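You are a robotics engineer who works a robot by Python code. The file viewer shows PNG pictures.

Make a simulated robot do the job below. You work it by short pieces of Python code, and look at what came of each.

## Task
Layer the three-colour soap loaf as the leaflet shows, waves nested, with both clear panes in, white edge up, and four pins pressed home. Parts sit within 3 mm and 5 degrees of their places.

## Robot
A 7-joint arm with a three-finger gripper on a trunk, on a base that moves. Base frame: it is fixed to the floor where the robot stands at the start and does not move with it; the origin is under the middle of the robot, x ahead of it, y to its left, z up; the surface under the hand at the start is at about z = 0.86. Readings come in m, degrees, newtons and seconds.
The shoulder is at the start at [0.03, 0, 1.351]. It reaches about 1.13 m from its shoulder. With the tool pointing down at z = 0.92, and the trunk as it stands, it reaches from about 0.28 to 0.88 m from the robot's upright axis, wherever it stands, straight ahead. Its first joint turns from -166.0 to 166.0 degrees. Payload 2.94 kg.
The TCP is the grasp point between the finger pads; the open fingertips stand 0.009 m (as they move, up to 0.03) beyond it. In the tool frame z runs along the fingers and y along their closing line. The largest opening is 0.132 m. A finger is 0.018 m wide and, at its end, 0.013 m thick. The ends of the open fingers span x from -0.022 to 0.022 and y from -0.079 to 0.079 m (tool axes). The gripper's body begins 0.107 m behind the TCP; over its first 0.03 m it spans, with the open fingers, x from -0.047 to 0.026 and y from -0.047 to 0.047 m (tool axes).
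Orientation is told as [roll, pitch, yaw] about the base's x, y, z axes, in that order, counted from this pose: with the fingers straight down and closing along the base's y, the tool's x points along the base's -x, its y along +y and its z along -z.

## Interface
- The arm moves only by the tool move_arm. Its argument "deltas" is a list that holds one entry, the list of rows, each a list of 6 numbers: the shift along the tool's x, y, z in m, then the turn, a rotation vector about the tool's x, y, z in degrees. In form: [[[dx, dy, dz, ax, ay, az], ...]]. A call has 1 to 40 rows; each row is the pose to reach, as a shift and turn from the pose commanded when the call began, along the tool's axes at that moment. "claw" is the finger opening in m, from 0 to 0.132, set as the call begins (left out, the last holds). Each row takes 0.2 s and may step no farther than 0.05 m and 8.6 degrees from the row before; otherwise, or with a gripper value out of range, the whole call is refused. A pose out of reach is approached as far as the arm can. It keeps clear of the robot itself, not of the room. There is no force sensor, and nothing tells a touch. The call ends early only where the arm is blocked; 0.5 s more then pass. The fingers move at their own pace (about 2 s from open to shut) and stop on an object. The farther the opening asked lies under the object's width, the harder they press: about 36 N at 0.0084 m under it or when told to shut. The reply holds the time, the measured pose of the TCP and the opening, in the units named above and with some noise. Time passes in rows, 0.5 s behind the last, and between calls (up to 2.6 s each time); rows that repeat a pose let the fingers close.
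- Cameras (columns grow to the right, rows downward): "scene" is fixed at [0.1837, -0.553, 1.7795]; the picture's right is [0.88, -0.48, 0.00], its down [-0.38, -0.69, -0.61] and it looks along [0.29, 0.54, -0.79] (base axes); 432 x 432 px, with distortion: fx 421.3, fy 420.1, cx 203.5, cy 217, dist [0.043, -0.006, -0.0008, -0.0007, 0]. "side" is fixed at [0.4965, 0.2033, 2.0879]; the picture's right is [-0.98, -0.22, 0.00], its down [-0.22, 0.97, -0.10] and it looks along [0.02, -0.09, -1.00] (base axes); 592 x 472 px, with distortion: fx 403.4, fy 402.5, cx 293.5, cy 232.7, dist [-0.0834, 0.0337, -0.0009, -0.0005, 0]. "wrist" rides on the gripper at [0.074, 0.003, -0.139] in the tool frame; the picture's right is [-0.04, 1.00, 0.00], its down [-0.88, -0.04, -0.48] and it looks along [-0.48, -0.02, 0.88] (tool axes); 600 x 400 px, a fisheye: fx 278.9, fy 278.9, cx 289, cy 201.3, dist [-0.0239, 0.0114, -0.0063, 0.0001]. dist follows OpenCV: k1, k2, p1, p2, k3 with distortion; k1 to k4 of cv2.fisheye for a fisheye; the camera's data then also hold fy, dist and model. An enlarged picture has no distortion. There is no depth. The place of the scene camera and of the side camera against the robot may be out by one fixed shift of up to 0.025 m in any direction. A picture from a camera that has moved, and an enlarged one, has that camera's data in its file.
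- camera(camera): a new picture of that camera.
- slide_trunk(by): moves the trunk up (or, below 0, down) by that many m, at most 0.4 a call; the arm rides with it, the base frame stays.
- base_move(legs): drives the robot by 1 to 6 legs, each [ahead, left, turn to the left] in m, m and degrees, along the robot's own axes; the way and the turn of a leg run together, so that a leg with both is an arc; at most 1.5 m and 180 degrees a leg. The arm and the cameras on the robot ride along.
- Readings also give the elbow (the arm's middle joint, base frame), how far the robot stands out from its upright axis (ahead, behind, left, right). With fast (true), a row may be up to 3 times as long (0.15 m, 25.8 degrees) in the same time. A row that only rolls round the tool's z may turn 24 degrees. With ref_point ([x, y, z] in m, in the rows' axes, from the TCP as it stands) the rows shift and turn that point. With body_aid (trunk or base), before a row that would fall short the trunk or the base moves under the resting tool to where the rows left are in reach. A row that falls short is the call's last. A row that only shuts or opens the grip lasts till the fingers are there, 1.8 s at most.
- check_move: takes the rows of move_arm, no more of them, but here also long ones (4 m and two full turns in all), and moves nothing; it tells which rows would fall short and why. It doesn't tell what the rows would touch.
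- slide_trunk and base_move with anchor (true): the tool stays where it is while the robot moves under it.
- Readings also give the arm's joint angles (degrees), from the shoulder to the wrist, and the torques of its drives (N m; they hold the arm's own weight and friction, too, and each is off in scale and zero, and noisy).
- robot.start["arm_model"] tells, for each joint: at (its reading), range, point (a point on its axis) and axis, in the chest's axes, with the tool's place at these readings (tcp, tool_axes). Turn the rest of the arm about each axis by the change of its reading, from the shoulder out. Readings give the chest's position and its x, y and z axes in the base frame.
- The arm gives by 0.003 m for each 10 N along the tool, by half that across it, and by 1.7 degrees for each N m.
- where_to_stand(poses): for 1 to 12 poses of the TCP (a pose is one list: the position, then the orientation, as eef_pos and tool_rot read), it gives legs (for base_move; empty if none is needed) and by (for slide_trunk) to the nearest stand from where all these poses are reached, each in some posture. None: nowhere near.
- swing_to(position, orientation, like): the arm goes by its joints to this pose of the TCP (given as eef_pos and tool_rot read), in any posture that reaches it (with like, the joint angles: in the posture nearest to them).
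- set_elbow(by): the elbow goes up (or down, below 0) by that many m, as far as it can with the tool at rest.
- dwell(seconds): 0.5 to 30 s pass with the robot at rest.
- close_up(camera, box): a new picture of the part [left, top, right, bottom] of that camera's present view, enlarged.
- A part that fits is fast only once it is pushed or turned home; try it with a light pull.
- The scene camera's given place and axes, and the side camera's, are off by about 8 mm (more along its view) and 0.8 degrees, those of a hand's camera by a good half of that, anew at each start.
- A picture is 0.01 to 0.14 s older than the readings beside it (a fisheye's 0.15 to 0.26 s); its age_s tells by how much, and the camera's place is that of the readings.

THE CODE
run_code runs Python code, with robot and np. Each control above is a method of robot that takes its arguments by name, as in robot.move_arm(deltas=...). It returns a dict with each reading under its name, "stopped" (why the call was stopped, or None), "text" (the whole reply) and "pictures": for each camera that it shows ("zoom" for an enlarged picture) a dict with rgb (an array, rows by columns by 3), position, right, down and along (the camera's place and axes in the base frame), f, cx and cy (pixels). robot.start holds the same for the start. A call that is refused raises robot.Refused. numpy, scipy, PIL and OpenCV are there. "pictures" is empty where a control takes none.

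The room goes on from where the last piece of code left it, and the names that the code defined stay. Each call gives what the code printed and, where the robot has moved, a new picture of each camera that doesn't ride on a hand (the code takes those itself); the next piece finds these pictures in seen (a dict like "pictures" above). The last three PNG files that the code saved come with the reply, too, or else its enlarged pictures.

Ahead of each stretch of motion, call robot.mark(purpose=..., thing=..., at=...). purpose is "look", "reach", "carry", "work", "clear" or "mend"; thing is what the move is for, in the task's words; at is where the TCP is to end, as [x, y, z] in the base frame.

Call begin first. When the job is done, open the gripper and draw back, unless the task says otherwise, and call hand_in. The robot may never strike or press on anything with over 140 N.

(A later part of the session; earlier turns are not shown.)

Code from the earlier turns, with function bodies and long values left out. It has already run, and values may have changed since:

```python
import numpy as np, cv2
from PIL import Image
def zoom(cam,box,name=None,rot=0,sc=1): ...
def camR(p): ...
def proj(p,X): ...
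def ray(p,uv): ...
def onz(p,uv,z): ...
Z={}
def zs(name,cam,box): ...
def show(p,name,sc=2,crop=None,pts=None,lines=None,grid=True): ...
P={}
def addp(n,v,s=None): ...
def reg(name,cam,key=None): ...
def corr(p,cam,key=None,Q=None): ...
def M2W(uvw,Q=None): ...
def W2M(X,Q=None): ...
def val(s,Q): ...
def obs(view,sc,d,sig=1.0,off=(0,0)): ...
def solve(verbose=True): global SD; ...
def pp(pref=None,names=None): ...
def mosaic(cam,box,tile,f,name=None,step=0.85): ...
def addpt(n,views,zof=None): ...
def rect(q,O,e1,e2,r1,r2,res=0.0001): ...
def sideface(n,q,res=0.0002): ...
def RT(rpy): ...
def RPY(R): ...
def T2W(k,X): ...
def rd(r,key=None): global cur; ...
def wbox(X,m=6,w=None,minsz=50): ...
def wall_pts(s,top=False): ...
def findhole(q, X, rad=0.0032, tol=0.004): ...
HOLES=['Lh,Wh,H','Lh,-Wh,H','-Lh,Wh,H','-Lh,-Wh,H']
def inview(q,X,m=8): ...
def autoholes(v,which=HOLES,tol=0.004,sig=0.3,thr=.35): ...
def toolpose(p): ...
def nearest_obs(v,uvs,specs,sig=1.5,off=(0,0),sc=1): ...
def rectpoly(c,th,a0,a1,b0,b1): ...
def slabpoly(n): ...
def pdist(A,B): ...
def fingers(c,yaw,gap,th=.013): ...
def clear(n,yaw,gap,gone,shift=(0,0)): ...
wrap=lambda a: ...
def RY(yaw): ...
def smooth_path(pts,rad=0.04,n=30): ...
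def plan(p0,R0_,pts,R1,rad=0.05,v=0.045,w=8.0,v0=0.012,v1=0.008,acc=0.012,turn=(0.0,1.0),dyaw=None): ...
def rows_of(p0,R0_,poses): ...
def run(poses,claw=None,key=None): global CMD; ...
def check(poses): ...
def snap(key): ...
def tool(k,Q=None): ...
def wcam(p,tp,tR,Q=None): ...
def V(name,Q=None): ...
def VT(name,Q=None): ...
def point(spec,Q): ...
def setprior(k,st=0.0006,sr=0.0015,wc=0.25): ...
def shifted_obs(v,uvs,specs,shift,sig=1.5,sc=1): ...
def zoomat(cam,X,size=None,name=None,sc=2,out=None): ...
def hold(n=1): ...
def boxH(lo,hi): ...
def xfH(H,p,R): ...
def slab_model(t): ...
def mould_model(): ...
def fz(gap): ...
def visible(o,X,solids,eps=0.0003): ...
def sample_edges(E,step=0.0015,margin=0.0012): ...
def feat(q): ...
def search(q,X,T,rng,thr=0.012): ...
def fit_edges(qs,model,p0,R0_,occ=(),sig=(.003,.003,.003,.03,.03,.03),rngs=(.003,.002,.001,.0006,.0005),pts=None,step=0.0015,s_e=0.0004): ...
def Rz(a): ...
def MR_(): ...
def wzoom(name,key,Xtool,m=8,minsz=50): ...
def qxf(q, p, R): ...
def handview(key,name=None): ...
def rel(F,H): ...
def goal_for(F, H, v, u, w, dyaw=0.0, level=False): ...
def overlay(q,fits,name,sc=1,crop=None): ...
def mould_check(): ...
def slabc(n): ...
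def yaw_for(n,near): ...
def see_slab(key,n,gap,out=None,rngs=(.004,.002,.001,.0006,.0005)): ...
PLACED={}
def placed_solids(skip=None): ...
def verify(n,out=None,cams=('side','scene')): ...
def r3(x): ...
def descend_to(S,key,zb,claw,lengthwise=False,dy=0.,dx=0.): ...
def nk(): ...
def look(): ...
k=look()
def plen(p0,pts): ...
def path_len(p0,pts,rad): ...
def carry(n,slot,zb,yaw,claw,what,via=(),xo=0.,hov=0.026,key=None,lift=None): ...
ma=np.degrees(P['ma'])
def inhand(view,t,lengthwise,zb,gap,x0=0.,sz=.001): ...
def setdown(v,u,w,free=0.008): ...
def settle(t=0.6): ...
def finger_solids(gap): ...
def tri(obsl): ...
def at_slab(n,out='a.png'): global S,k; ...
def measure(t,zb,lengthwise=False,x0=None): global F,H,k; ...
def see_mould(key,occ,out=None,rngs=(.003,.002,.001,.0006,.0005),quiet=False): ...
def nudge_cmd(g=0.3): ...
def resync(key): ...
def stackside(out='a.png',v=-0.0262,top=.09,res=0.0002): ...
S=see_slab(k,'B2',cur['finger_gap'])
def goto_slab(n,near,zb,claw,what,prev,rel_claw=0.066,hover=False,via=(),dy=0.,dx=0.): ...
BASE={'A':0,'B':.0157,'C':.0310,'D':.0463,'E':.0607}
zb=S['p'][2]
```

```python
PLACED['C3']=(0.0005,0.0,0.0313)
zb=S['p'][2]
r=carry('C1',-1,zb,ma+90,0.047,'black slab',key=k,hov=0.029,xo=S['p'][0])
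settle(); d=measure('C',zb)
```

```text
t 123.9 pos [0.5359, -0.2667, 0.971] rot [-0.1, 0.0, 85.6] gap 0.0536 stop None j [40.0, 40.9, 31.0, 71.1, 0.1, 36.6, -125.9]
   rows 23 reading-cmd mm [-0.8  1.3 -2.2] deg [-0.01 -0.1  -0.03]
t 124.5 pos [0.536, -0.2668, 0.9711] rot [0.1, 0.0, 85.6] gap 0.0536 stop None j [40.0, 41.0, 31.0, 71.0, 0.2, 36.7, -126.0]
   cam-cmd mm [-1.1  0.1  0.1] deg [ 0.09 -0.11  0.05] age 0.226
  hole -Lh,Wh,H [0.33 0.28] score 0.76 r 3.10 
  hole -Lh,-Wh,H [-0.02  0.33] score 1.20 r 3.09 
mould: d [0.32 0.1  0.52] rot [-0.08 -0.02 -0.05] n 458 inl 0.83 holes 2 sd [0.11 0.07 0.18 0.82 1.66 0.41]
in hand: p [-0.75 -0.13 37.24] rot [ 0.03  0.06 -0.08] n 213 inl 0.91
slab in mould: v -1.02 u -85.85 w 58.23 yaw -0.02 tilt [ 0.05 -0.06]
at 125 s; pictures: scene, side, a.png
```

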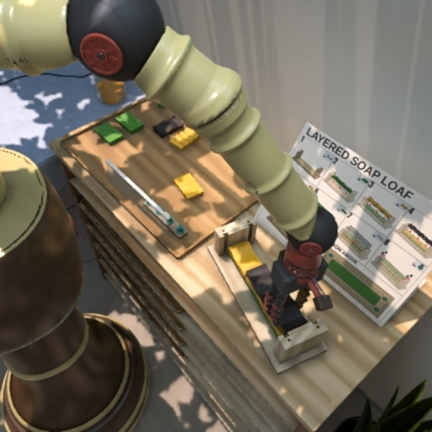

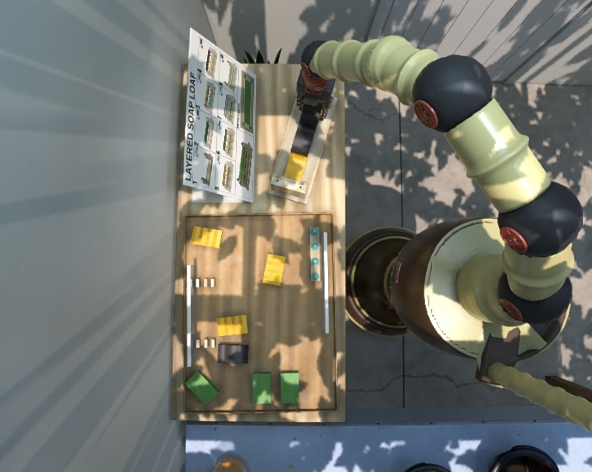

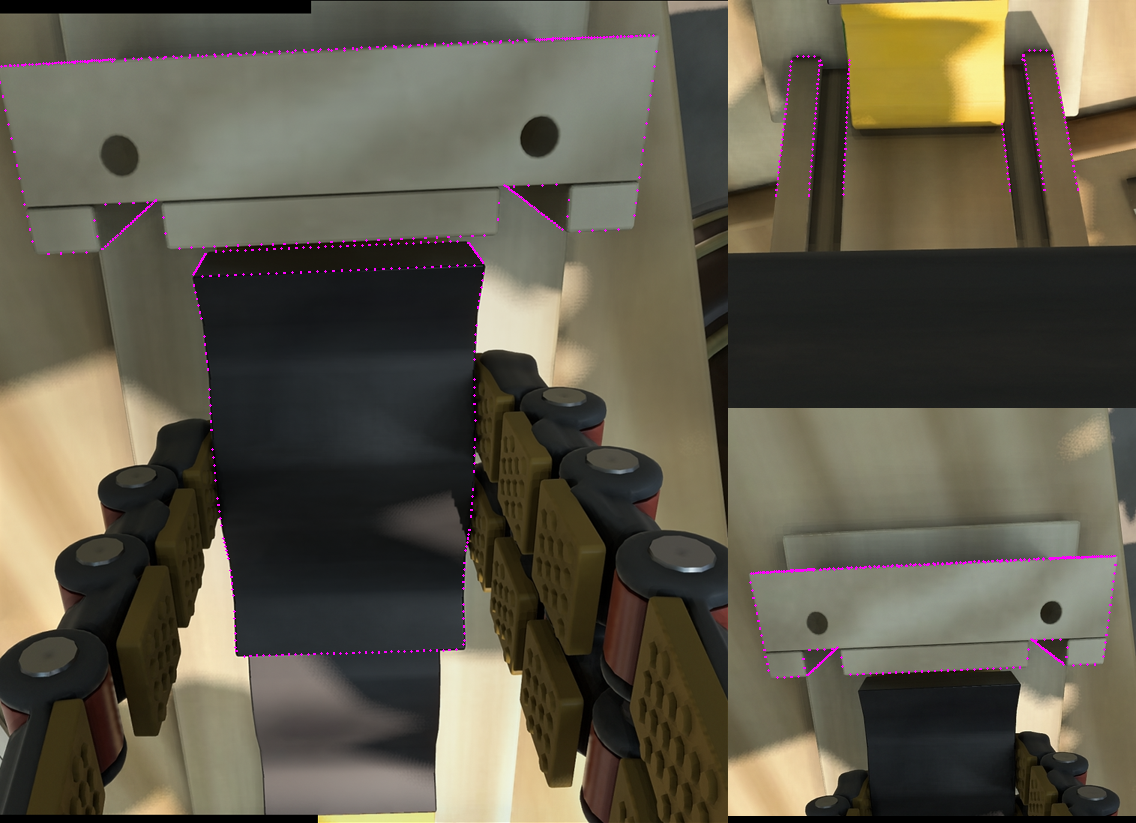

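```python
r=setdown(-0.0003,-0.0905,BASE['C']+0.0002,free=.003); settle(.5); d=measure('C',zb); print(cur['joint torques'])
```

```text
t 126.2 pos [0.5357, -0.2715, 0.9457] rot [0.0, 0.0, 85.6] gap 0.0536 stop None j [40.3, 44.0, 31.1, 69.0, 0.2, 35.4, -126.3]
   rows 6 reading-cmd mm [-1.3  1.3 -0.4] deg [ 0.   -0.   -0.05]
t 126.7 pos [0.5357, -0.2715, 0.9458] rot [0.0, 0.0, 85.6] gap 0.0536 stop None j [40.4, 44.1, 31.1, 69.0, 0.2, 35.5, -126.3]
   cam-cmd mm [-1.2  0.9  1.1] deg [ 0.09 -0.08  0.08] age 0.202
  hole -Lh,Wh,H [0.01 1.11] score 0.75 r 3.10 
  hole -Lh,-Wh,H [-0.7   1.16] score 1.16 r 3.11 
mould: d [-0.19  0.8   1.04] rot [-0.08 -0.01 -0.05] n 349 inl 0.74 holes 2 sd [0.12 0.08 0.15 0.82 1.59 0.5 ]
in hand: p [-0.81 -0.11 37.09] rot [ 0.06 -0.03 -0.07] n 111 inl 0.91
slab in mould: v -0.21 u -90.83 w 32.24 yaw 0.02 tilt [ 0.03 -0.15]
[0.29, -46.97, -26.27, -10.82, -0.15, -0.25, 0.04]
at 127 s; pictures: scene, side, a.png
```

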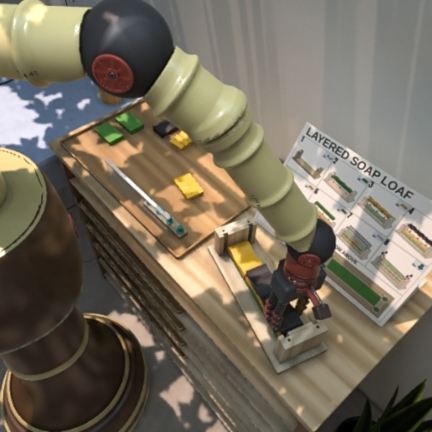

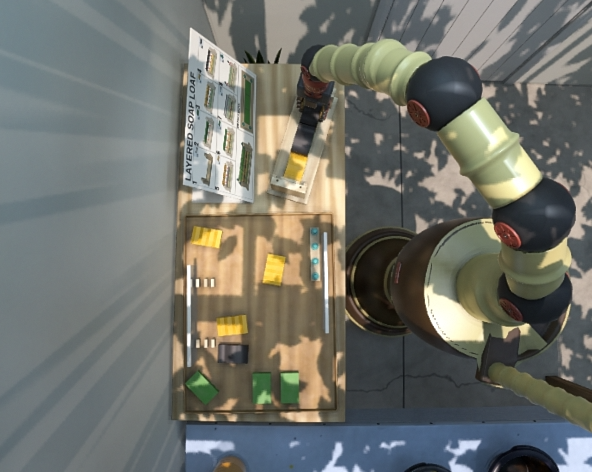

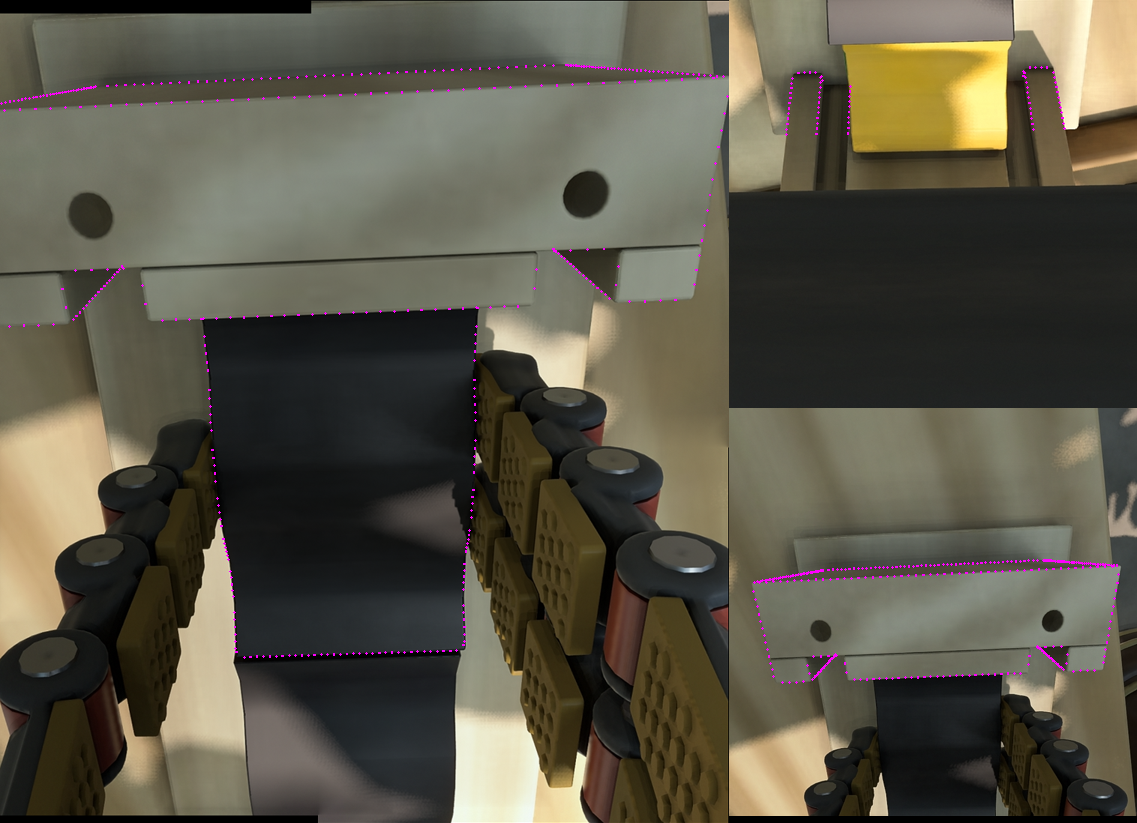

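```python
PLACED['C1']=(-0.0002,-0.0907,0.0313)
goto_slab('C2',11,0.039,0.066,'black slab','black slab')
at_slab('C2'); verify('C1','b.png');
```

```text
t 127.7 pos [0.5358, -0.2717, 0.9456] rot [0.1, 0.0, 85.6] gap 0.0662 stop None j [40.3, 44.1, 31.1, 69.0, 0.2, 35.6, -126.3]
   rows 1 reading-cmd mm [-1.2  1.1 -0.5] deg [ 0.01  0.1  -0.05]
t 133.6 pos [0.6137, 0.4912, 0.9024] rot [0.0, -0.1, 10.7] gap 0.0662 stop None j [-29.9, 49.1, 31.5, 65.0, -0.2, 34.0, 19.2]
   rows 24 reading-cmd mm [ 0.2  0.7 -0.9] deg [ 0.02 -0.1   0.07]
t 134.1 pos [0.614, 0.4914, 0.9024] rot [0.0, 0.0, 10.7] gap 0.0662 stop None j [-29.9, 49.1, 31.4, 65.0, -0.2, 34.1, 19.2]
   cam-cmd mm [ 0.3  0.2 -1.2] deg [-0.31  0.03  0.  ] age 0.204
C2 seen: d [ 0.55  0.37 -1.36] rot [ 0.   -0.   -0.02] n 216 inl 0.91 tool frame [ 1.  -0.8 39.4]
angle in tool 0.06
C1 placed at v -0.07 u -90.59 w 31.85 yaw 0.08 tilt [ 0.47 -0.23] n 310 inl 0.75
at 134 s; pictures: scene, side, a.png, b.png
```

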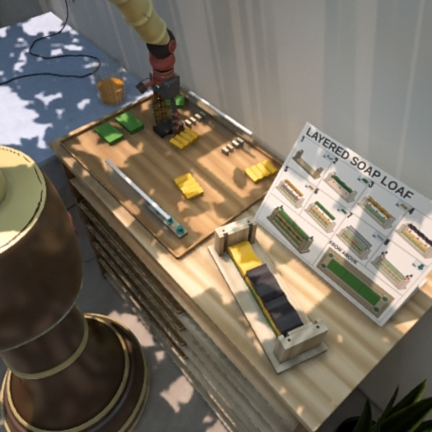

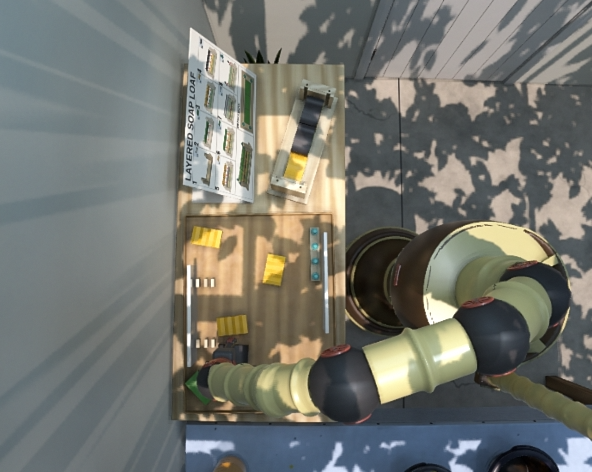

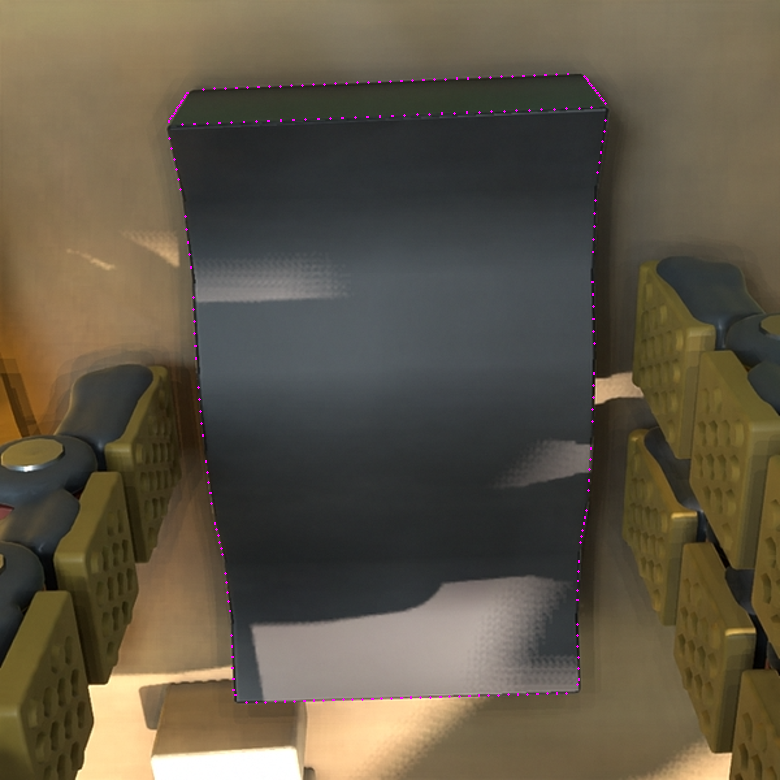

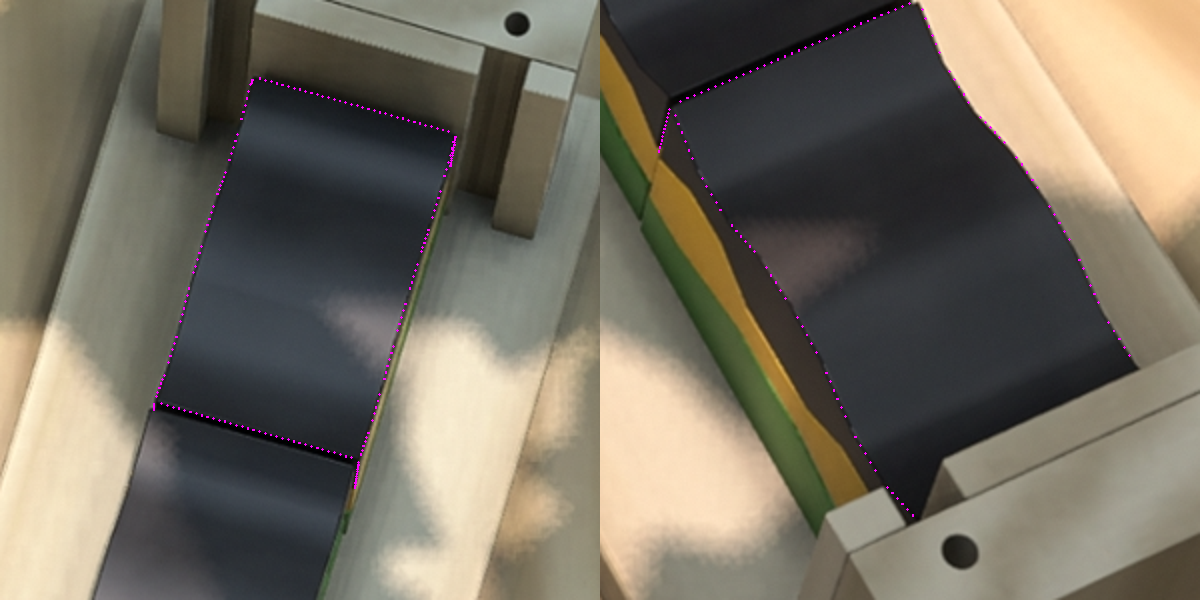

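```python
PLACED['C1']=(-0.0001,-0.0906,0.0315)
zb=S['p'][2]
r=carry('C2',1,zb,ma+90,0.047,'black slab',key=k,hov=0.029,xo=S['p'][0])
settle(); d=measure('C',zb)
```

```text
t 140.0 pos [0.5526, -0.0939, 0.9736] rot [0.3, -0.1, 85.3] gap 0.0535 stop None j [25.7, 31.8, 35.5, 84.0, 0.1, 28.6, -111.4]
   rows 21 reading-cmd mm [ 2.6 -0.1 -1.7] deg [ 0.12  0.29 -0.33]
t 140.6 pos [0.5526, -0.094, 0.9736] rot [0.3, -0.1, 85.4] gap 0.0535 stop None j [25.8, 31.8, 35.5, 84.0, 0.2, 28.6, -111.6]
   cam-cmd mm [2.8 0.6 0.6] deg [ 0.27  0.01 -0.13] age 0.219
  hole Lh,Wh,H [-0.02  1.25] score 0.70 r 3.10 
  hole Lh,-Wh,H [-0.22  1.37] score 1.14 r 3.11 
mould: d [-0.3   0.87  0.45] rot [ 0.01  0.02 -0.07] n 145 inl 0.86 holes 2 sd [0.21 0.22 0.33 1.94 1.66 1.82]
in hand: p [ 1.23 -0.15 39.01] rot [ 0.06 -0.04 -0.17] n 210 inl 0.94
slab in mould: v 2.86 u 86.02 w 59.25 yaw -0.29 tilt [ 0.22 -0.21]
at 141 s; pictures: scene, side, a.png
```

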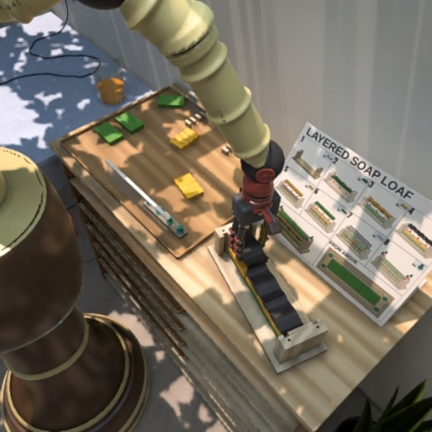

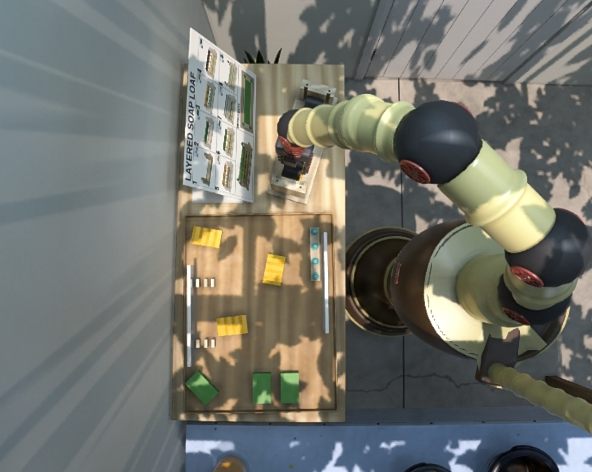

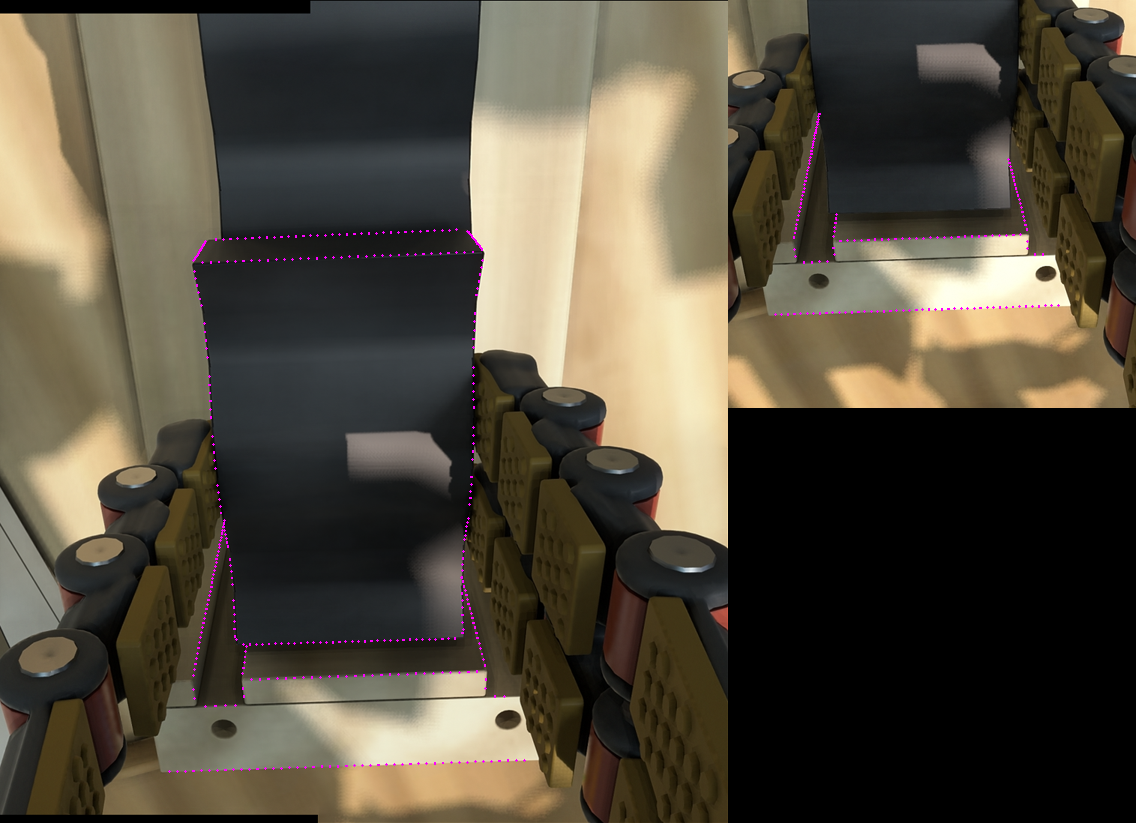

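```python
r=setdown(0.0004,0.0910,BASE['C']+0.0001,free=.003); settle(.5); d=measure('C',zb); print(cur['joint torques'])
```

```text
t 142.4 pos [0.5495, -0.0887, 0.9469] rot [-0.1, 0.0, 85.9] gap 0.0535 stop None j [25.3, 33.8, 36.8, 83.4, 0.2, 25.6, -111.6]
   rows 7 reading-cmd mm [ 1.5  0.  -0.2] deg [-0.01 -0.1  -0.02]
t 142.9 pos [0.5494, -0.0886, 0.9469] rot [-0.1, 0.0, 86.0] gap 0.0535 stop None j [25.3, 33.8, 36.8, 83.4, 0.2, 25.6, -111.7]
   cam-cmd mm [ 0.8 -0.7  0.6] deg [-0.13 -0.14  0.03] age 0.197
  hole Lh,Wh,H [ 0.02 -0.28] score 0.67 r 3.07 
  hole Lh,-Wh,H [-0.29 -0.18] score 1.14 r 3.11 
mould: d [-0.27 -0.84  0.52] rot [ 0.01  0.02 -0.04] n 131 inl 0.79 holes 2 sd [0.23 0.22 0.32 1.94 1.64 1.98]
in hand: p [ 1.25 -0.18 39.37] rot [ 0.05  0.07 -0.21] n 178 inl 0.97
slab in mould: v -0.79 u 91.93 w 31.42 yaw 0.18 tilt [-0.09  0.14]
[-0.04, -41.67, -24.31, -9.0, -0.07, -0.05, 0.02]
at 143 s; pictures: scene, side, a.png
```

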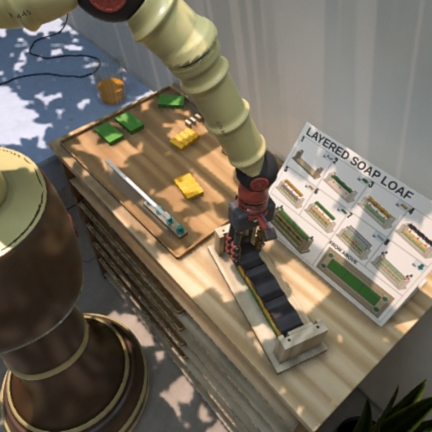

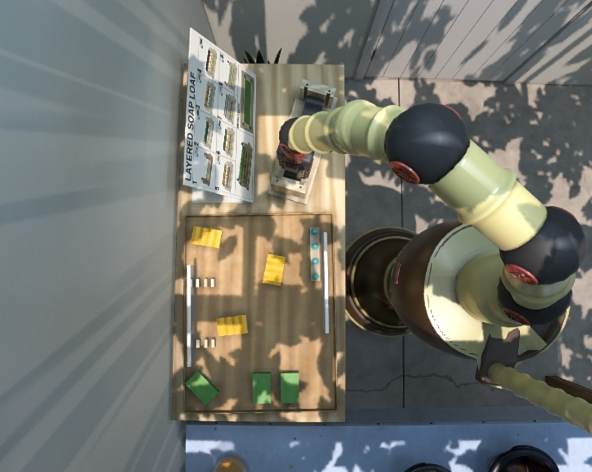

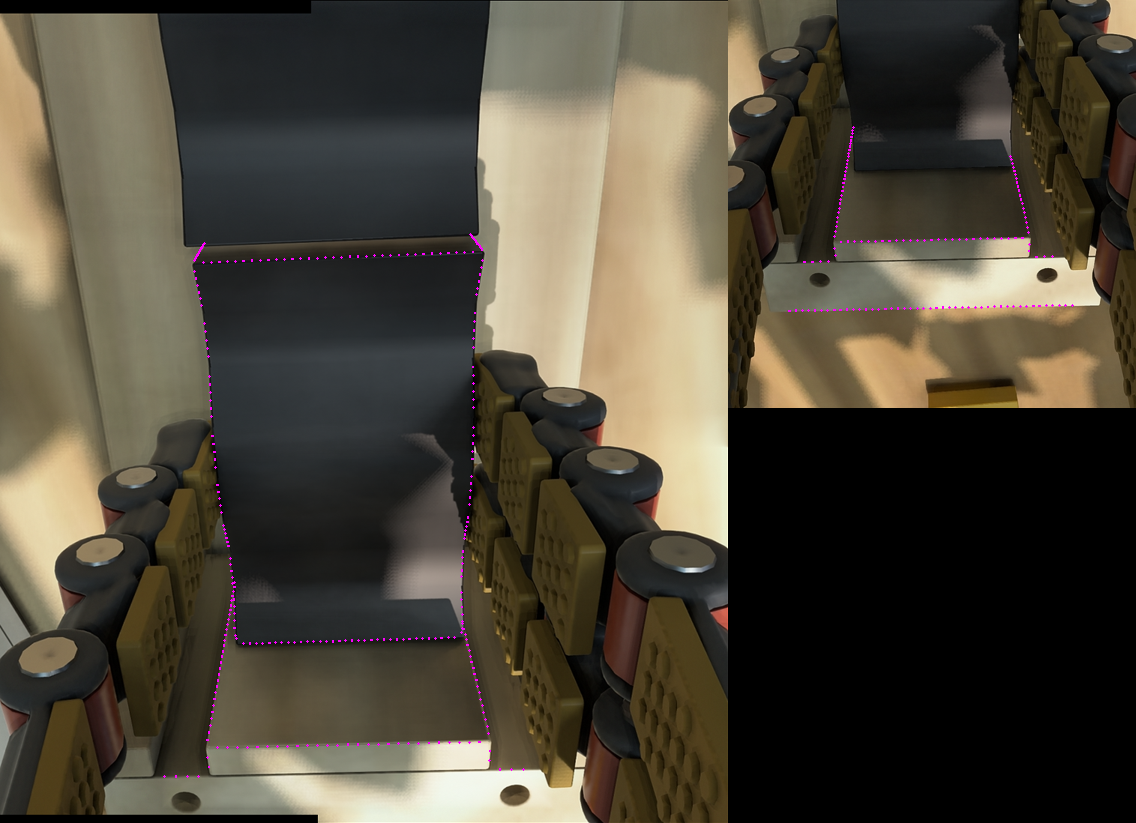

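```python
PLACED['C2']=(-0.0008,0.0918,0.0314)
goto_slab('D2',92,0.0378,0.066,'yellow zigzag slab','black slab')
at_slab('D2'); verify('C2','b.png');
```

```text
t 143.9 pos [0.549, -0.0892, 0.947] rot [0.0, -0.1, 86.0] gap 0.0662 stop None j [25.4, 33.9, 36.7, 83.3, 0.3, 25.8, -111.8]
   rows 1 reading-cmd mm [ 1.  -0.5 -0.1] deg [ 0.1  -0.01  0.08]
t 147.8 pos [0.5461, 0.2204, 0.9008] rot [0.1, 0.1, 91.7] gap 0.0662 stop None j [-7.0, 33.3, 42.0, 87.1, 0.1, 17.4, -85.1]
   rows 14 reading-cmd mm [-1.3  0.8 -1.3] deg [-0.1   0.1  -0.34]
t 148.3 pos [0.546, 0.2206, 0.9008] rot [0.1, 0.1, 91.7] gap 0.0662 stop None j [-7.0, 33.3, 42.0, 87.0, 0.1, 17.4, -85.1]
   cam-cmd mm [-2.1  0.9  0.1] deg [ 0.02 -0.   -0.31] age 0.216
D2 seen: d [-0.34  1.14  0.36] rot [-0.01  0.12 -0.35] n 204 inl 0.99 tool frame [ 1.3 -0.6 36.8]
angle in tool 0.02
C2 placed at v -2.06 u 91.85 w 32.41 yaw 0.35 tilt [ 0.45 -0.73] n 323 inl 0.68
at 148 s; pictures: scene, side, a.png, b.png
```

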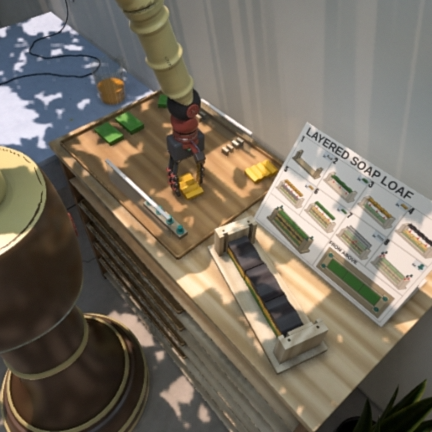

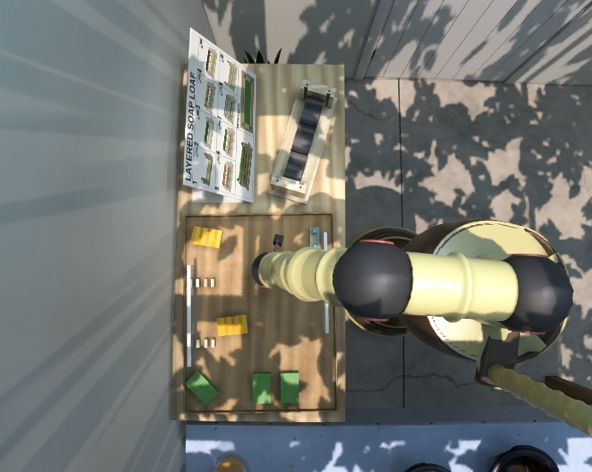

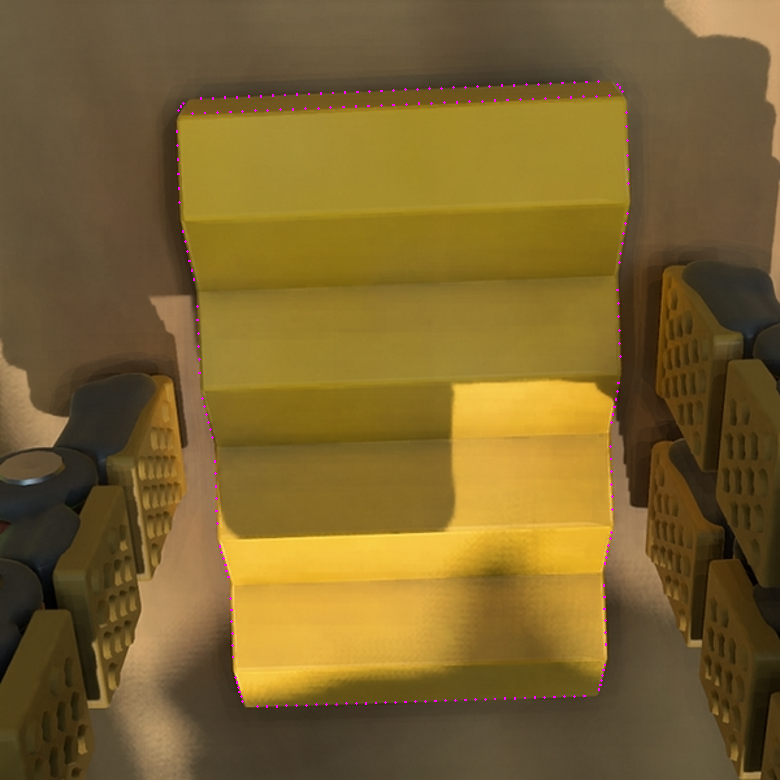

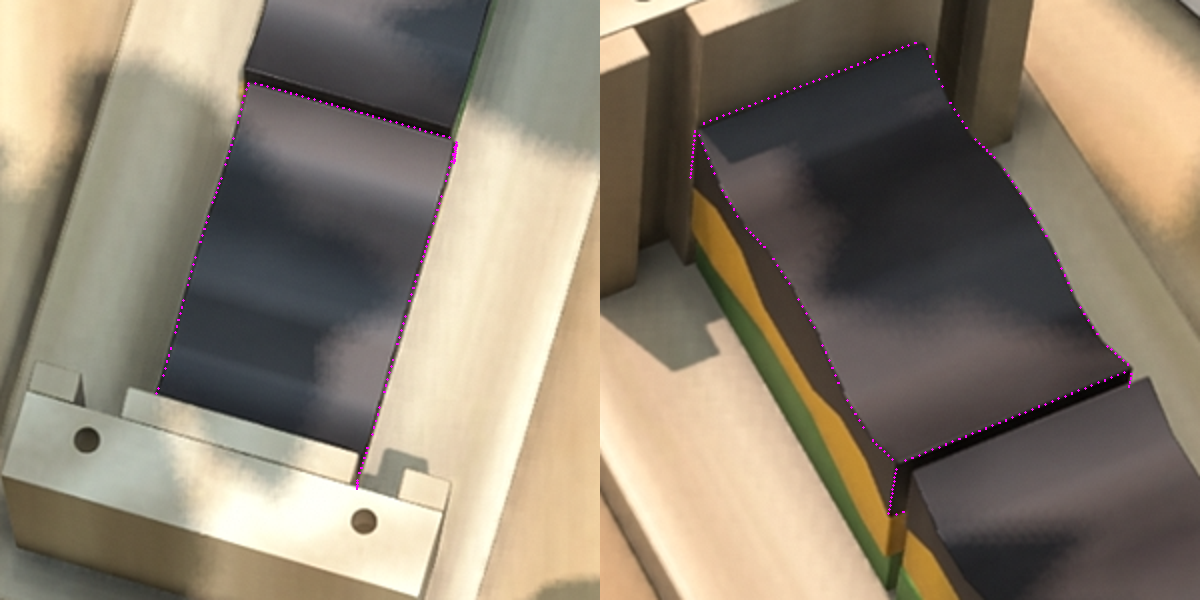

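```python
def verify(n,out=None,cams=('side','scene'),upd=False):
    v,u,w=PLACED[n]; X=M2W([u,v,w])[0]; mp=M2W([0,0,0])[0]
    qs=[qxf(zoomat(c,X,name='v_'+c),mp,MR_()) for c in cams]
    f=fit_edges(qs,slab_model(n[0]),np.array([v,u,w]),Rz(90),mould_model()[1]+placed_solids(n),sig=(.003,.003,.001,.001,.003,.02),rngs=(.002,.0012,.0008,.0006))
    e=f['R'][:,0]; print(n,'placed at v %.2f u %.2f w %.2f'%tuple(f['p']*1000),'yaw %.2f'%np.degrees(np.arctan2(-e[0],e[1])),'tilt',np.round(np.degrees(f['R'][:2,2]),2),'n',f['n'],'inl %.2f'%f['inl'])
    if upd: PLACED[n]=(f['p'][0],f['p'][1],w)
    if out:
        ims=[]
        for q in qs:
            c=proj(q,f['p'])[0].astype(int); ims.append(overlay(q,[(f,q)],None,2,(c[0]-150,c[1]-150,c[0]+150,c[1]+150)))
        Image.fromarray(np.hstack(ims)).save(out)
    return f
PLACED['C2']=(-0.0015,0.0918,0.0316)
for n in('C2','C3','C1'): verify(n)
mould_check()
q=zoomat('side',M2W([.11,0,.05])[0]); 
for h in HOLES[:2]:
    uv,Y,mx,r=findhole(q,point(h,P)); print(h,np.round((Y-point(h,P))[:2]*1000,2))
im=rect(q,M2W([.09,0,.0526])[0],-MR_()[:,1],MR_()[:,0],(-.07,.075),(-.045,.045),.000125)
for v in(-.0286,0,.0286): im[int((.045-v)/.000125),::8]=(255,0,255)
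Image.fromarray(im).save('a.png')
stackside('b.png',top=.06);
```

```text
C2 placed at v -1.66 u 91.58 w 31.79 yaw 0.35 tilt [ 0.01 -0.02] n 323 inl 0.57
C3 placed at v 0.39 u -0.00 w 31.98 yaw -0.01 tilt [ 0.   -0.08] n 372 inl 0.67
C1 placed at v 0.03 u -90.59 w 31.94 yaw 0.07 tilt [ 0.01 -0.1 ] n 313 inl 0.72
mould check [('-Lh,Wh,H', [0.03, -0.0], 1.16), ('-Lh,-Wh,H', [0.06, -0.0], 1.31), ('Lh,Wh,H', [-0.02, 0.0], 1.05), ('Lh,-Wh,H', [-0.06, 0.09], 1.24)]
Lh,Wh,H [ 0.09 -0.26]
Lh,-Wh,H [ 0.15 -0.18]
at 148 s; pictures: a.png, b.png
```

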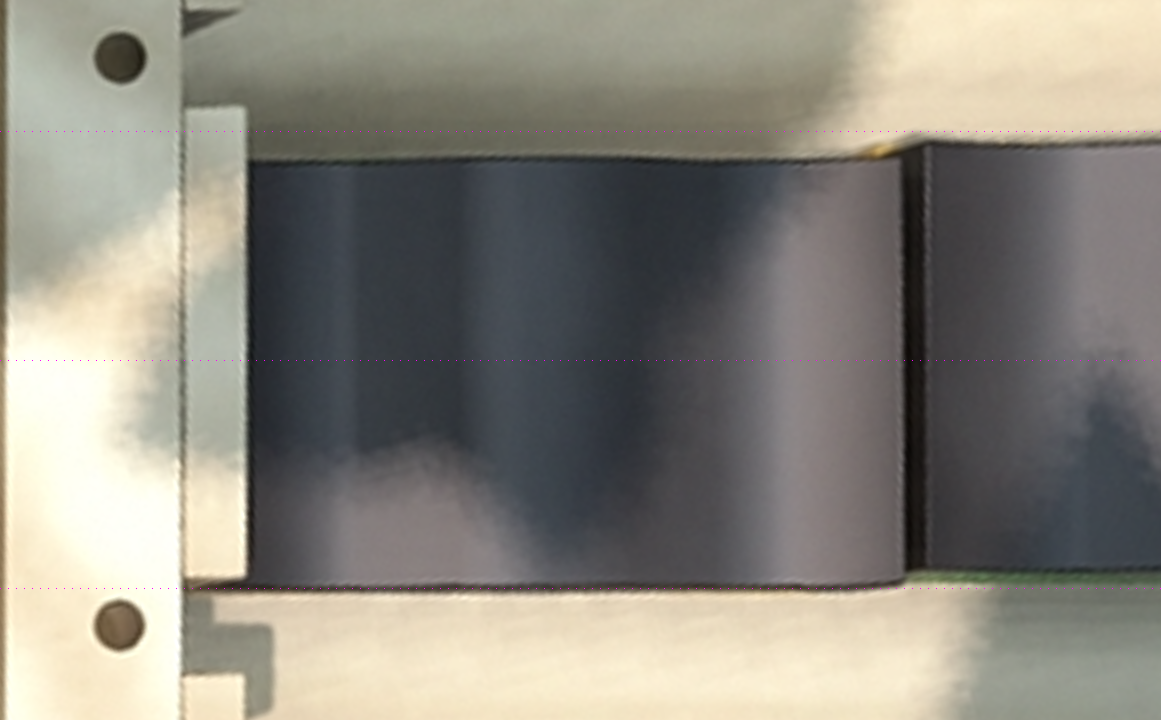

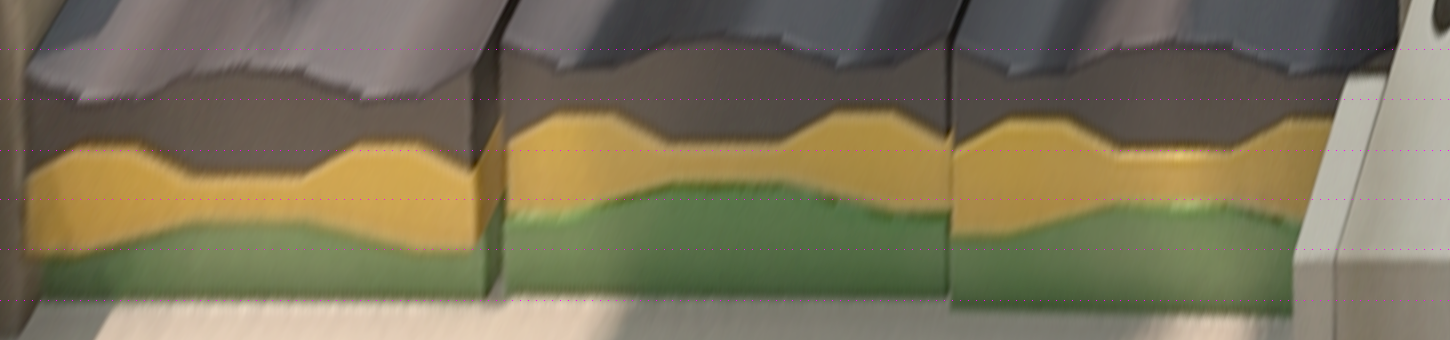

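```python
PLACED['C2']=(-0.0017,0.0916,0.0316); BASE['D']=0.0468; BASE['E']=0.0612
zb=S['p'][2]
r=carry('D2',0,zb,ma+90,0.047,'yellow zigzag slab',key=k,hov=0.018,xo=S['p'][0])
settle(); d=measure('D',zb); show(Z[k],'b.png',1.5)
```

```text
t 153.3 pos [0.5431, -0.1788, 0.9785] rot [-0.2, -0.1, 85.4] gap 0.0535 stop None j [33.4, 34.8, 34.0, 78.8, 0.4, 32.0, -119.3]
   rows 17 reading-cmd mm [-0.3  1.   1. ] deg [ 0.08 -0.21 -0.23]
t 153.9 pos [0.5431, -0.1789, 0.9786] rot [-0.2, -0.1, 85.4] gap 0.0535 stop None j [33.4, 34.8, 34.0, 78.8, 0.4, 32.0, -119.3]
   cam-cmd mm [-0.8 -0.9  0.6] deg [ 0.03 -0.26 -0.26] age 0.207
  hole Lh,Wh,H [-0.26  1.1 ] score 0.86 r 3.11 
  hole Lh,-Wh,H [-0.5   1.19] score 1.20 r 3.09 
mould: d [-0.53  0.29  0.57] rot [ 0.   -0.01 -0.07] n 338 inl 0.82 holes 2 sd [0.26 0.25 0.31 1.88 1.3  2.09]
in hand: p [ 0.51 -0.12 37.25] rot [-0.06  0.08 -0.1 ] n 204 inl 0.91
slab in mould: v 0.24 u 0.67 w 64.60 yaw -0.28 tilt [-0.28  0.  ]
at 154 s; pictures: scene, side, a.png, b.png
```

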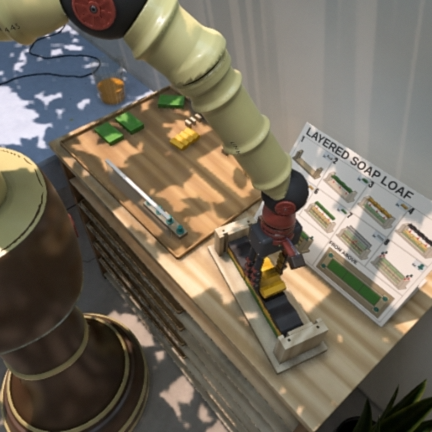

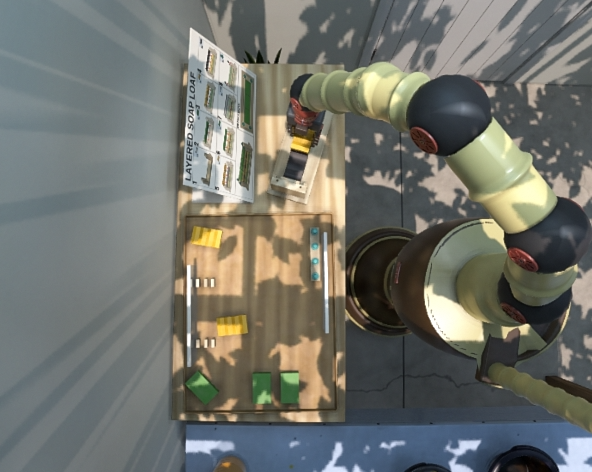

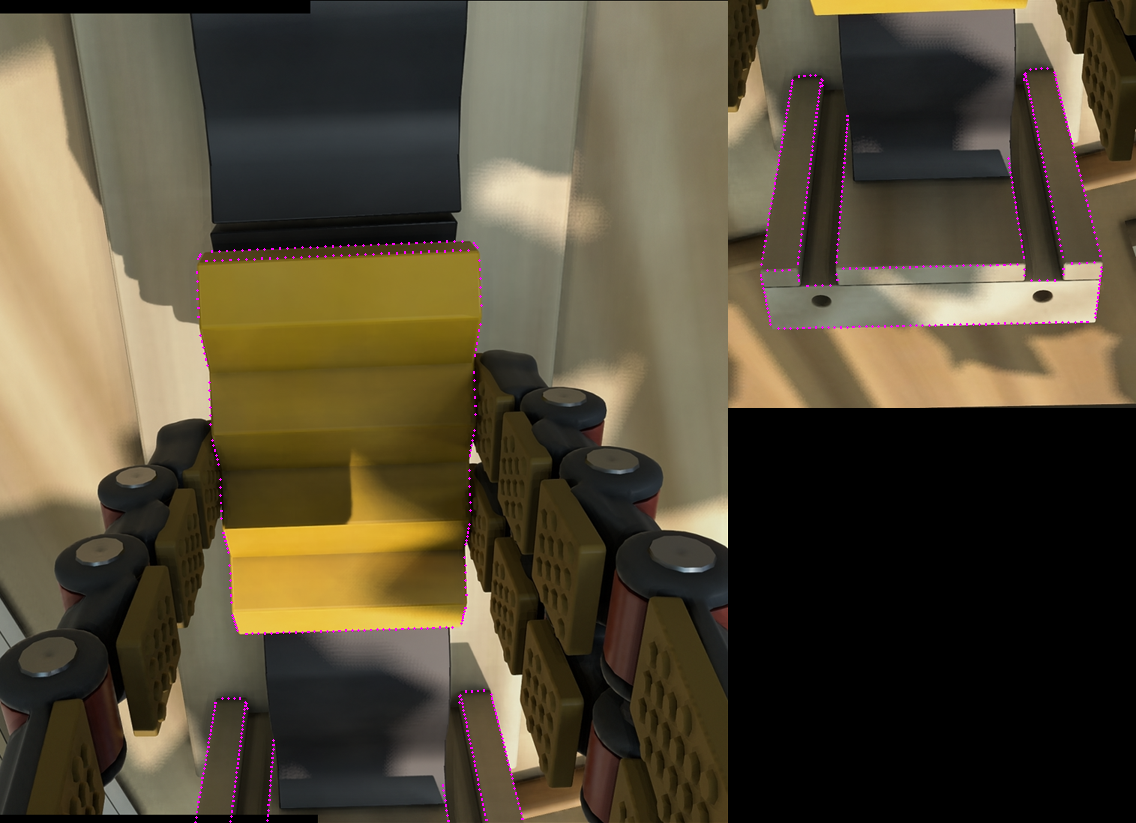

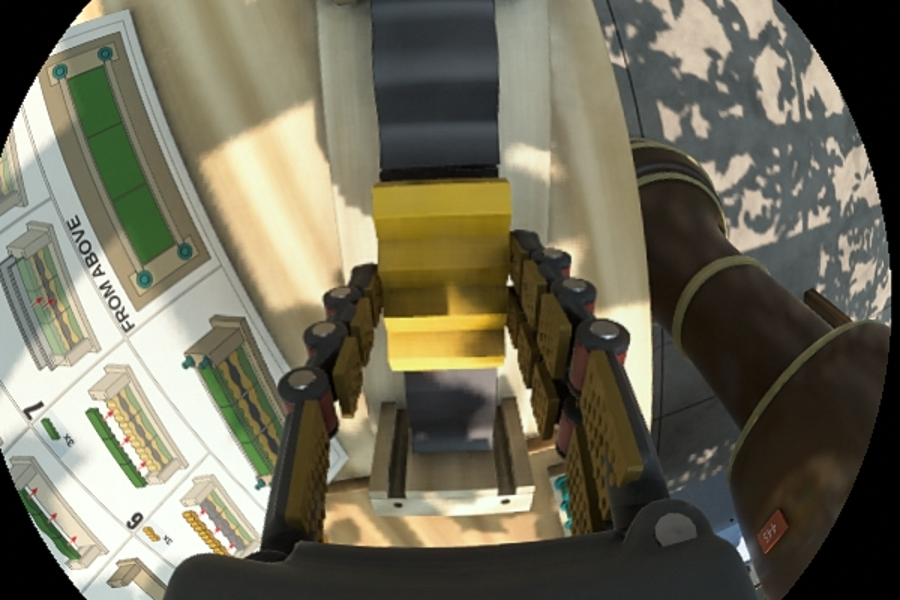

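```python
r=setdown(0.0003,0.0002,BASE['D']+0.0000); settle(.5); d=measure('D',zb); print(cur['joint torques'])
```

```text
t 155.2 pos [0.5454, -0.18, 0.9632] rot [0.0, -0.1, 85.9] gap 0.0535 stop None j [33.4, 36.6, 34.2, 77.6, 0.3, 31.3, -119.7]
   rows 5 reading-cmd mm [2.  0.3 3.5] deg [ 0.1  -0.01 -0.  ]
t 155.7 pos [0.5455, -0.18, 0.9632] rot [0.0, -0.1, 85.9] gap 0.0535 stop None j [33.4, 36.8, 34.1, 77.5, 0.2, 31.4, -119.7]
   cam-cmd mm [-0.2 -2.2  3.8] deg [-0.04 -0.07  0.09] age 0.221
  hole Lh,Wh,H [0.45 1.44] score 0.85 r 3.10 
  hole Lh,-Wh,H [-0.05  1.45] score 1.19 r 3.10 
mould: d [ 0.17 -0.27  1.03] rot [-0.   -0.02 -0.03] n 284 inl 0.87 holes 2 sd [0.27 0.24 0.3  1.9  1.23 2.17]
in hand: p [ 0.51 -0.11 37.24] rot [-0.04  0.09 -0.1 ] n 204 inl 0.91
slab in mould: v 1.13 u -0.12 w 49.15 yaw 0.25 tilt [-0.06  0.05]
[0.95, -38.74, -22.64, -9.4, -0.23, -0.4, -0.01]
at 156 s; pictures: scene, side, a.png
```

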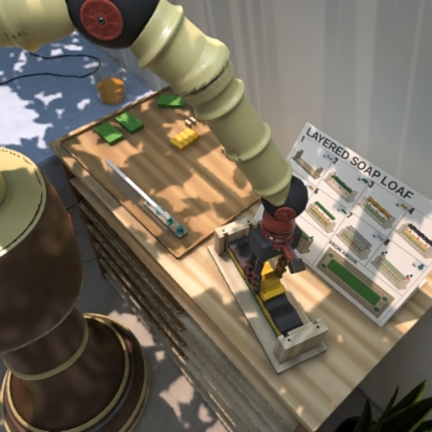

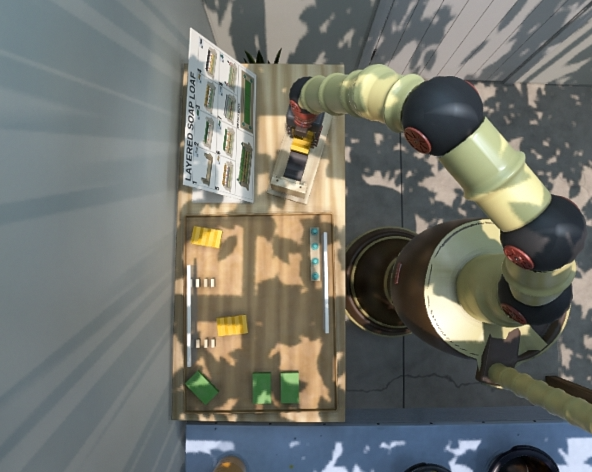

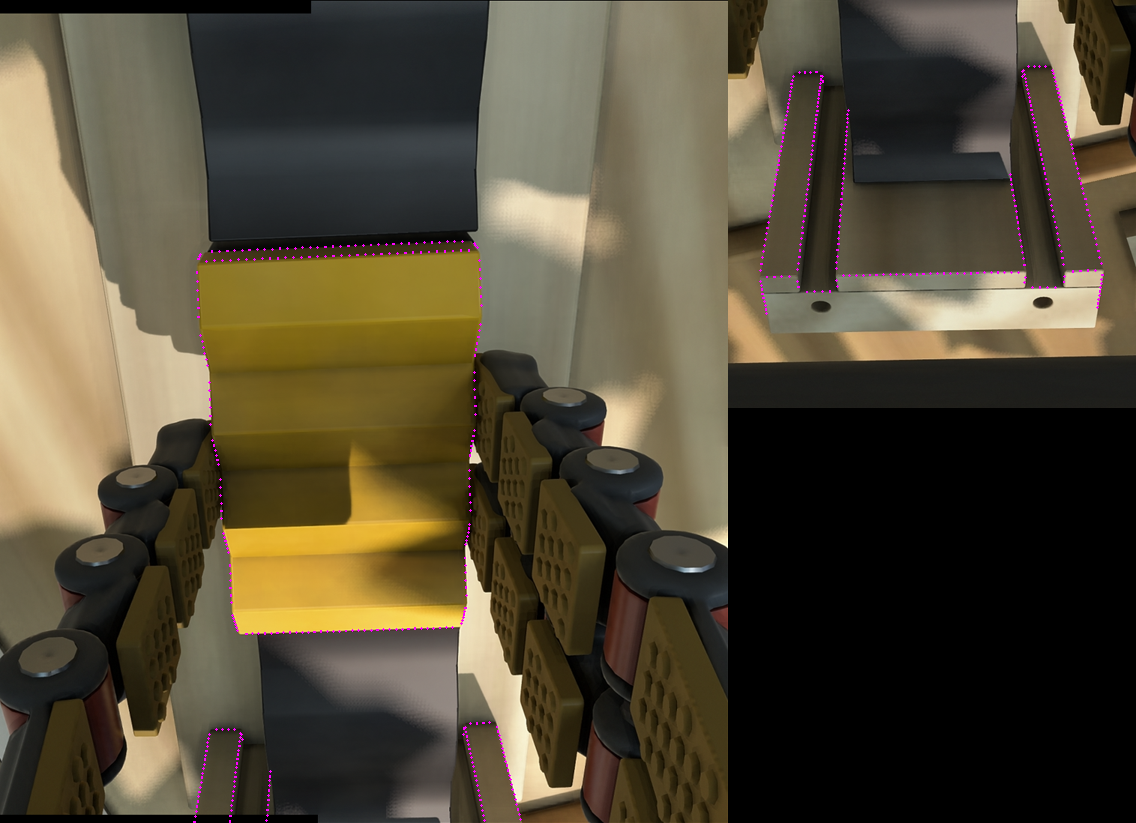

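```python
q=zoomat('scene',M2W([0,-.02,.05])[0],out='a.png',sc=2.6)
stackside('b.png',top=.08);
```

```text
at 156 s; pictures: a.png, b.png
```

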